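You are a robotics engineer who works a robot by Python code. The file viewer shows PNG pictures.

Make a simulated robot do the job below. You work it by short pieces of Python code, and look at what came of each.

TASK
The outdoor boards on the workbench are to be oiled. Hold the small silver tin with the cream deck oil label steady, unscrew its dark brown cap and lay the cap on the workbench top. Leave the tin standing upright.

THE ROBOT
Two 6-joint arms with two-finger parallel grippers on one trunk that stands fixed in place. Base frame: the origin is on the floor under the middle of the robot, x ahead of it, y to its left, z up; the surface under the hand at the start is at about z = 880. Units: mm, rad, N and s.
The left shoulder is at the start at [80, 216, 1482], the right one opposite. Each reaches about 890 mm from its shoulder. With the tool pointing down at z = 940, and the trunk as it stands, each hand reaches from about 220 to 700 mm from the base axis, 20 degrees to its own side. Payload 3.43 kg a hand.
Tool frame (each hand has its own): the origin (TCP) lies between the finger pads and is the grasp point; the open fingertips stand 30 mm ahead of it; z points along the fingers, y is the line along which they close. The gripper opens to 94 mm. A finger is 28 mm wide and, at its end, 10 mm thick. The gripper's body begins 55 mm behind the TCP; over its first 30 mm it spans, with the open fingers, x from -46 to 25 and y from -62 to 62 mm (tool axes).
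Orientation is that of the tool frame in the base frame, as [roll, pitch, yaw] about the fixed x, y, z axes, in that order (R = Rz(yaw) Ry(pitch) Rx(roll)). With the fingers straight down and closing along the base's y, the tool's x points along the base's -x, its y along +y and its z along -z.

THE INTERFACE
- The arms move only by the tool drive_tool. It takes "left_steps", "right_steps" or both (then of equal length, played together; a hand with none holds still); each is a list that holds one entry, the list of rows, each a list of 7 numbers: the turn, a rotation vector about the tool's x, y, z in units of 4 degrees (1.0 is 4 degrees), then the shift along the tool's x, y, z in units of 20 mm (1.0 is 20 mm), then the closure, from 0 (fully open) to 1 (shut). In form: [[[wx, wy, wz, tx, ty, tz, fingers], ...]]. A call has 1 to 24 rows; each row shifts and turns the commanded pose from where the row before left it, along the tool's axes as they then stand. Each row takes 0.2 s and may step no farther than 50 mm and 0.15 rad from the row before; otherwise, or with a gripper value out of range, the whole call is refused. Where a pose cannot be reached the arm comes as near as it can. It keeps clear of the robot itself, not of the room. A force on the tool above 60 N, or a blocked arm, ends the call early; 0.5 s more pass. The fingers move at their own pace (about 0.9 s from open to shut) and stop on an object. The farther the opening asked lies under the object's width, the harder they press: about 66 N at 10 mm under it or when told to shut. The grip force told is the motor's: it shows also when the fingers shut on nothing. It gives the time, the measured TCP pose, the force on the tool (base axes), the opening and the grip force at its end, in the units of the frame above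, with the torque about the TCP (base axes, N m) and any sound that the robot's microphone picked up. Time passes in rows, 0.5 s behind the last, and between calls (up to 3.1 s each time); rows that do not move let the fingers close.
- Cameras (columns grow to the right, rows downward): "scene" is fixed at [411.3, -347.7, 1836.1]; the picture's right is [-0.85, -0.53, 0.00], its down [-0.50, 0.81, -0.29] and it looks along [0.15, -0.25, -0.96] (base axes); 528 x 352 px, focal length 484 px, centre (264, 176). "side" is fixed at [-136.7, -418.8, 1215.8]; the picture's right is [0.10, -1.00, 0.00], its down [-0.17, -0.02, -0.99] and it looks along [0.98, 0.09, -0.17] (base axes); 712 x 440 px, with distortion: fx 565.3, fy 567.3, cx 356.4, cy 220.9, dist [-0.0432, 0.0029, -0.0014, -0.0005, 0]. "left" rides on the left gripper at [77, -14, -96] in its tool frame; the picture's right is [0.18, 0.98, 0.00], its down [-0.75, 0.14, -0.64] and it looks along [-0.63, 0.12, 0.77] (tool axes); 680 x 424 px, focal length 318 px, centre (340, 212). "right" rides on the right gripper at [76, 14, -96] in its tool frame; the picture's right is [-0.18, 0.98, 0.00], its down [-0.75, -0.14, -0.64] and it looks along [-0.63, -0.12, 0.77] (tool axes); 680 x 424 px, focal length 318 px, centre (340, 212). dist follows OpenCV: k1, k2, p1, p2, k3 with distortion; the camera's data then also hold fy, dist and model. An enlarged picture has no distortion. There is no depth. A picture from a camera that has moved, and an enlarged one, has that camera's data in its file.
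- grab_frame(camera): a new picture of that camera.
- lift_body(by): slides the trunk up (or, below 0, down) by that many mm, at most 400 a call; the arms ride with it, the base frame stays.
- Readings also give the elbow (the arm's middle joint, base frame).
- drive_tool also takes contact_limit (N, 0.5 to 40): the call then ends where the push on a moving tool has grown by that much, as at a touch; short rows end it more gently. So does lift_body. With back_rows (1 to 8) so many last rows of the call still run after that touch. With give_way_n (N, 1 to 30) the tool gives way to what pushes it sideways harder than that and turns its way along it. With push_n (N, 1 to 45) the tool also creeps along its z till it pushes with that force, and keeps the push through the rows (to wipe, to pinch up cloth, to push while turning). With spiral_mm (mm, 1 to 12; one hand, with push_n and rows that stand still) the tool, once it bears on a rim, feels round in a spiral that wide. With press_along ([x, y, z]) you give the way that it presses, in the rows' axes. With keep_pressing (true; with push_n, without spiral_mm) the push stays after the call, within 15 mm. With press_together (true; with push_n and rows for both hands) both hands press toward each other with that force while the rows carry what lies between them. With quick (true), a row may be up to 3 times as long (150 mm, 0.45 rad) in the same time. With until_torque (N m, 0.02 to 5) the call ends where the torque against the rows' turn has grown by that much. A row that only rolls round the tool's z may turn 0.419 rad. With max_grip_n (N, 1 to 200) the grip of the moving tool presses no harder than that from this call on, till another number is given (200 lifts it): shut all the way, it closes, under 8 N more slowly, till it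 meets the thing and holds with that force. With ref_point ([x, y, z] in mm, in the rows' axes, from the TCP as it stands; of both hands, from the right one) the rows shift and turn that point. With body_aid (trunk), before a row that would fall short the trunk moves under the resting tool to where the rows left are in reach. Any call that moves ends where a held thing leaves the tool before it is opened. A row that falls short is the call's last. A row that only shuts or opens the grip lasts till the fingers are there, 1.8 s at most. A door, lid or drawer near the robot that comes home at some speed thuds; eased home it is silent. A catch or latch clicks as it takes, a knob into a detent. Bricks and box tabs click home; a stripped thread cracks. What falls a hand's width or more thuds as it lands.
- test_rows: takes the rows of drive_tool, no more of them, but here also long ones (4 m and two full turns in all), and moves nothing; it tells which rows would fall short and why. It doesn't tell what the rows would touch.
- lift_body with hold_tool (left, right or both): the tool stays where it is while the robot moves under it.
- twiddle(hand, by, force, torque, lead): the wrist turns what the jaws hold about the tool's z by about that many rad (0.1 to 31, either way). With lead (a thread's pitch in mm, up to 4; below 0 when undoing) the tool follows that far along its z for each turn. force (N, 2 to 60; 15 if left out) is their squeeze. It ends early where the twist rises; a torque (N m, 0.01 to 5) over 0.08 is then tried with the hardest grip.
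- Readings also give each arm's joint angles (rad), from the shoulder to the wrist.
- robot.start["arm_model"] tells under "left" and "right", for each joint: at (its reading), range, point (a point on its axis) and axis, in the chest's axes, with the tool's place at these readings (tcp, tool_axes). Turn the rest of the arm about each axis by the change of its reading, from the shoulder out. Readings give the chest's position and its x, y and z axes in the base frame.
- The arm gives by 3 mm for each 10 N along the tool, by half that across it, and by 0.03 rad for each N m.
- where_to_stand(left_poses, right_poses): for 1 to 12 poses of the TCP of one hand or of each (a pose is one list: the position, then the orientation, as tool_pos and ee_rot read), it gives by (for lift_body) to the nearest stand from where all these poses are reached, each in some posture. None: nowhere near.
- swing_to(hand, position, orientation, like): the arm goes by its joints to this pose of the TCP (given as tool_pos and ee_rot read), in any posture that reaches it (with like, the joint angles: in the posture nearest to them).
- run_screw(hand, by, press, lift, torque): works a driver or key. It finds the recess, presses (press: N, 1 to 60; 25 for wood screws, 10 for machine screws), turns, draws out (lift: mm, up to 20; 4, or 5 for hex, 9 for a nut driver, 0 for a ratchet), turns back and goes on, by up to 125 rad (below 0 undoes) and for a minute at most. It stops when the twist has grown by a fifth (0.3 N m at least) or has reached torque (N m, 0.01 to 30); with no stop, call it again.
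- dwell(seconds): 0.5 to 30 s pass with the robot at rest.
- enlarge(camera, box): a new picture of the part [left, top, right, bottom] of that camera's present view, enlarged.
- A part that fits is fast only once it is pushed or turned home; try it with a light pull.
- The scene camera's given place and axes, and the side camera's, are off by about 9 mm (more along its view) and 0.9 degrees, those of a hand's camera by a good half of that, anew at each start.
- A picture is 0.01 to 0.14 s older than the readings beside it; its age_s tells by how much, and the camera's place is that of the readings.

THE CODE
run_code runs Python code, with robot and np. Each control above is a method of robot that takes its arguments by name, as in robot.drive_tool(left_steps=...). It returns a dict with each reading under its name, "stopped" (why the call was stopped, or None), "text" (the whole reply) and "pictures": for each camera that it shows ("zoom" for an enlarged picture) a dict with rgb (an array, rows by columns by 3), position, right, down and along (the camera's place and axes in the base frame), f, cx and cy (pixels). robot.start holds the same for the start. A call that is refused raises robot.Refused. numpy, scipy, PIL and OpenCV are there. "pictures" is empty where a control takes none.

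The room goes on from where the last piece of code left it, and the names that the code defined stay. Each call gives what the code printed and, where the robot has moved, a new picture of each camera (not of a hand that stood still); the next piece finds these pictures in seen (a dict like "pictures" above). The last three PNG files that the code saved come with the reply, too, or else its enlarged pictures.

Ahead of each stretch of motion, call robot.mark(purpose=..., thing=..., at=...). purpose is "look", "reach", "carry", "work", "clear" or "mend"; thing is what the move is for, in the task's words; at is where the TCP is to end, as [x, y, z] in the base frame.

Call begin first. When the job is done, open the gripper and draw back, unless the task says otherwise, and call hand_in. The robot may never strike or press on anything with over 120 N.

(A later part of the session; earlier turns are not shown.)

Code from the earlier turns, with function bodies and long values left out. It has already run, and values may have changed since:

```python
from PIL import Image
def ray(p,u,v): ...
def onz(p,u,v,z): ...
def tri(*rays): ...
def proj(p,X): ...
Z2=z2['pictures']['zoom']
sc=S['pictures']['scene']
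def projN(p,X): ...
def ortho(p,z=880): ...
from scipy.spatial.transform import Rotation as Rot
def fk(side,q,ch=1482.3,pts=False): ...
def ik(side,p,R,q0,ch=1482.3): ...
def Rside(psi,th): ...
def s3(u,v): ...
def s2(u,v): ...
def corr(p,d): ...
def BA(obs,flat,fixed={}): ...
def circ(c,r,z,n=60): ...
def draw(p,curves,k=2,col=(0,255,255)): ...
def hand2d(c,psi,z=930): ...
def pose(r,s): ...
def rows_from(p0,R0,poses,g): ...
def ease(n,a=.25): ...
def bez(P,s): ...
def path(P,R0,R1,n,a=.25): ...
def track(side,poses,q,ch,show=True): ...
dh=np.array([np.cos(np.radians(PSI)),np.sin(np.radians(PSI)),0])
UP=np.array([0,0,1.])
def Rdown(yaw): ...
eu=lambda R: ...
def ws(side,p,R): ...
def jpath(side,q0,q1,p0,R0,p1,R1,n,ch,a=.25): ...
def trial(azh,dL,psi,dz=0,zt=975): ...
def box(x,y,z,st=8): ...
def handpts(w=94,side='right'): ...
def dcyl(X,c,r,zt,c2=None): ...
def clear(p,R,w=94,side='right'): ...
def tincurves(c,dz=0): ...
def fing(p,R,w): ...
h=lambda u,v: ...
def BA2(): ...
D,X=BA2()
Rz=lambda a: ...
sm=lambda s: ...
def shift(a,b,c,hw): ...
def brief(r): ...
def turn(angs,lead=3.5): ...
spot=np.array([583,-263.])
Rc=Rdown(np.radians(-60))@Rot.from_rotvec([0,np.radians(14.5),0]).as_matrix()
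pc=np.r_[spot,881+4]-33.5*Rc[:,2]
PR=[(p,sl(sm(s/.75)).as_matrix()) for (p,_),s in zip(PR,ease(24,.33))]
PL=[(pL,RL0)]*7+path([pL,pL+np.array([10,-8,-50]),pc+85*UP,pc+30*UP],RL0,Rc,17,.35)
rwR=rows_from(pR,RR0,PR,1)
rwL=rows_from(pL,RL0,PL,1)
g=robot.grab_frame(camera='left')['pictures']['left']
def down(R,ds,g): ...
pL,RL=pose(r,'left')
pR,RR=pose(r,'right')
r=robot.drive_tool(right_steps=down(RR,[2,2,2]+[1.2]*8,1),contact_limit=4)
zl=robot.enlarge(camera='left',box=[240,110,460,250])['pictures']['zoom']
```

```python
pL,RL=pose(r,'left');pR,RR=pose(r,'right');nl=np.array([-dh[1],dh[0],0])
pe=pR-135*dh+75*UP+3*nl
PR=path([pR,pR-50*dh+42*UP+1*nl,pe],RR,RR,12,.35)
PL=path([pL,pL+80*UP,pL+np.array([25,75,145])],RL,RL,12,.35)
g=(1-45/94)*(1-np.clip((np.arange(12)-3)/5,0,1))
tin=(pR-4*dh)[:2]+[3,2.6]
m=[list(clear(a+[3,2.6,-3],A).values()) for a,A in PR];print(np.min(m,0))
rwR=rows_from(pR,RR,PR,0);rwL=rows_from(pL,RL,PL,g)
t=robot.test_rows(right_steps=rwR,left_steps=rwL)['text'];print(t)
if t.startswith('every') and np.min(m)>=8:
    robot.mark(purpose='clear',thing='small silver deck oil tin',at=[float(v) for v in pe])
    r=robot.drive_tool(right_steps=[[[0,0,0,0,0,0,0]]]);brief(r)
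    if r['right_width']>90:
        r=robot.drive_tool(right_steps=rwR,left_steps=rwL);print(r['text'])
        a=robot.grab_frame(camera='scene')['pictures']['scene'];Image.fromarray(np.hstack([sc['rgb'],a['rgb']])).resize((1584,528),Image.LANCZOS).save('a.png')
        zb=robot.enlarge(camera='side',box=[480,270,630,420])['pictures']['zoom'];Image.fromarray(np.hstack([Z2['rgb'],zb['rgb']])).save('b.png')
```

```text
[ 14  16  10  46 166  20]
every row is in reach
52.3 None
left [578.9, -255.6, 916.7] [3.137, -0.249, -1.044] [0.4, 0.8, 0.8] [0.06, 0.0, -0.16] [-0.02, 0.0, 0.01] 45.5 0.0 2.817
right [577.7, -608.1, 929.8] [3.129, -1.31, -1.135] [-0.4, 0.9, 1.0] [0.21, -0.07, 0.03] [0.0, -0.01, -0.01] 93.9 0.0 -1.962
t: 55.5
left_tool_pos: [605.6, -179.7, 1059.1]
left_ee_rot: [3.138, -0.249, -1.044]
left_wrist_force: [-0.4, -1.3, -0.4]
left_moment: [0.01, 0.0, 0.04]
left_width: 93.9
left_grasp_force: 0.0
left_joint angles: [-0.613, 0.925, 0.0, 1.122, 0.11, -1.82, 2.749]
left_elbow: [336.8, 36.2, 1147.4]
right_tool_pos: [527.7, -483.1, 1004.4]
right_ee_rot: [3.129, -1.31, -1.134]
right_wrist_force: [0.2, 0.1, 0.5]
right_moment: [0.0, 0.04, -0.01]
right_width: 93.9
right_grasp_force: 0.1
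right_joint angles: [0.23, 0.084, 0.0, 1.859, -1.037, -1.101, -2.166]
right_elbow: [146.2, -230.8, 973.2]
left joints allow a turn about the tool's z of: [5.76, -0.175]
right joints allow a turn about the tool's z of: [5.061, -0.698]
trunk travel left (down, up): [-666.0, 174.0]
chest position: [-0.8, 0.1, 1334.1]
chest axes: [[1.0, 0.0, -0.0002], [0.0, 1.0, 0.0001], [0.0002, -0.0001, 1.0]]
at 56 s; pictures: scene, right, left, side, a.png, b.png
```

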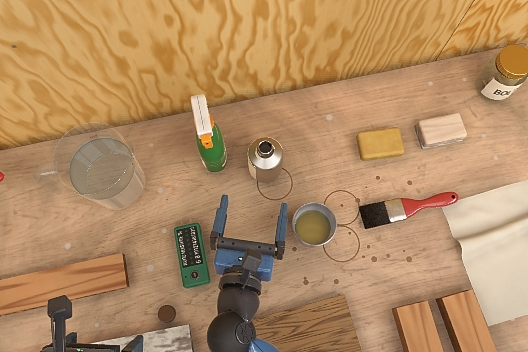

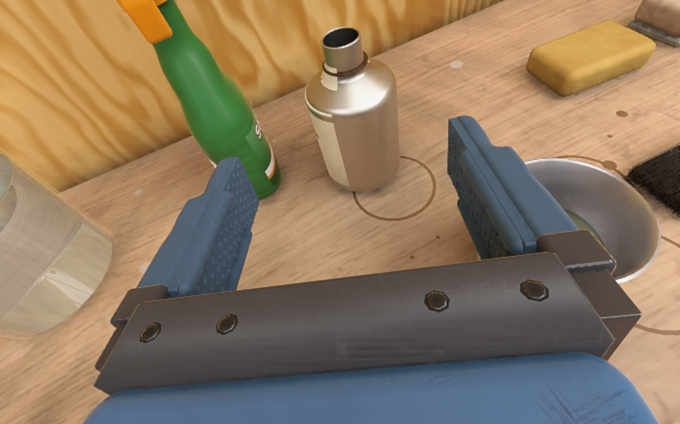

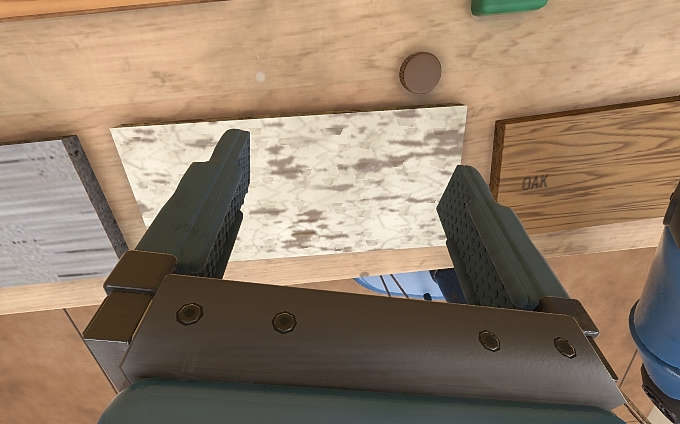

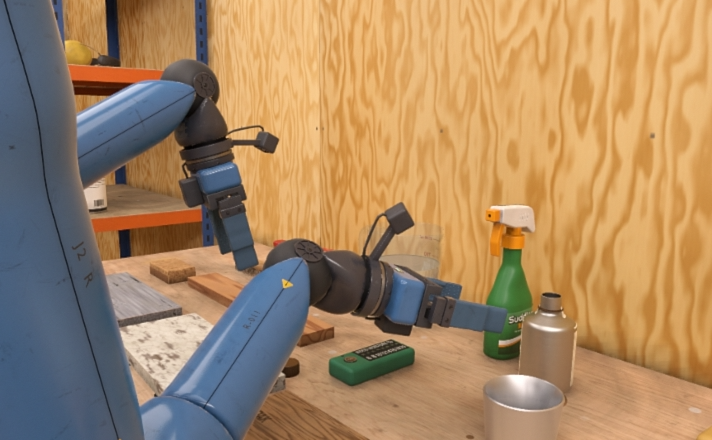

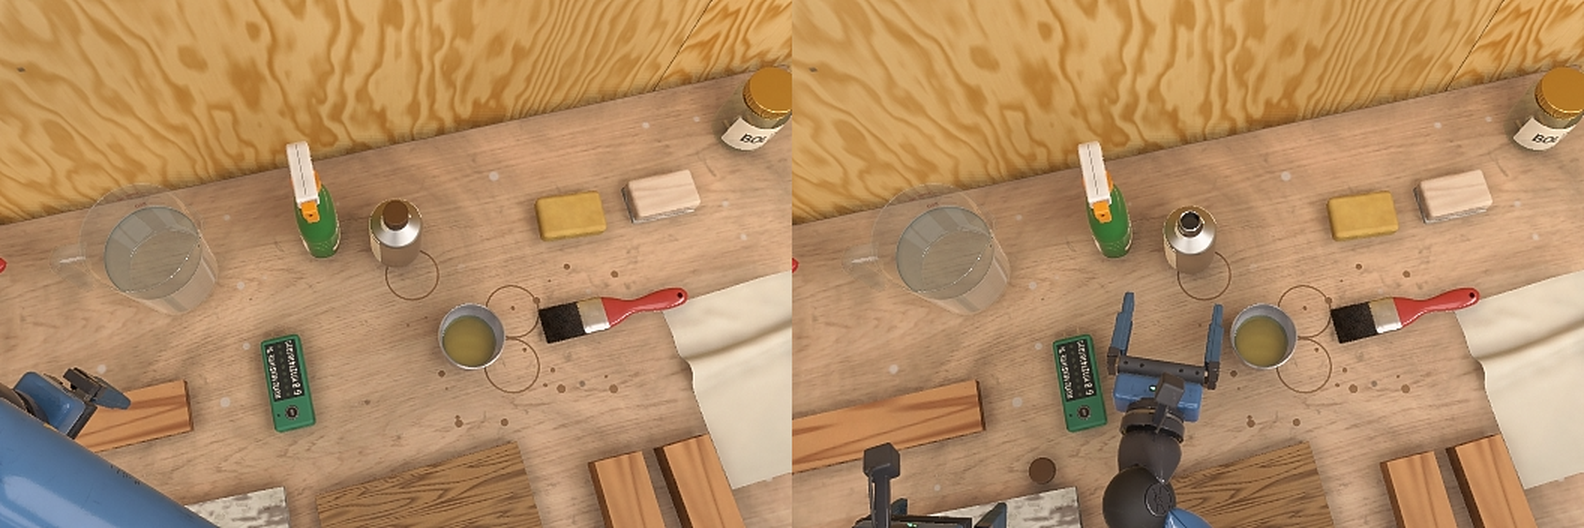

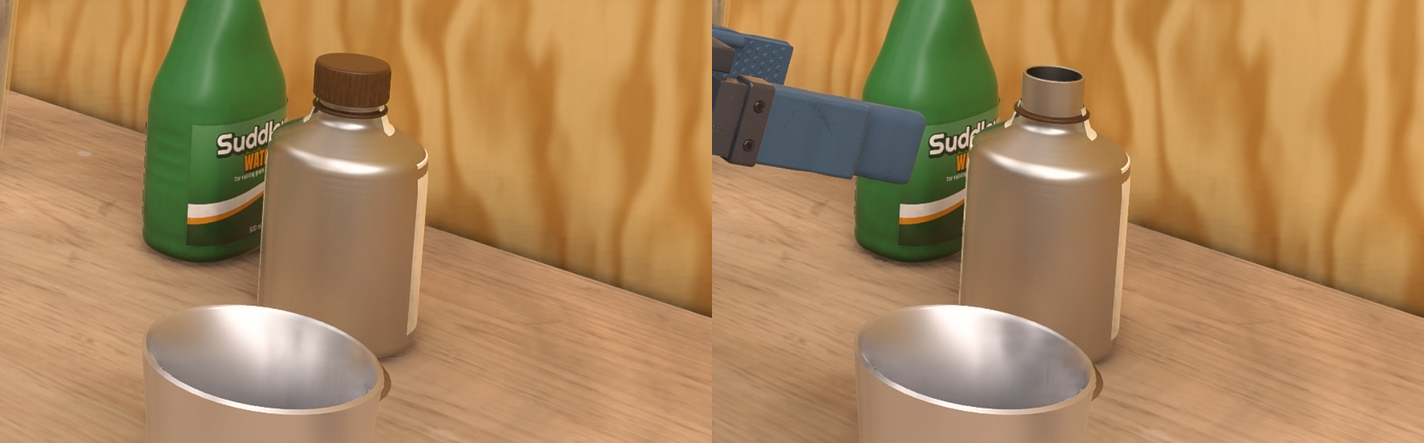

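Request:
hand_in()

```text
Handed in.
```

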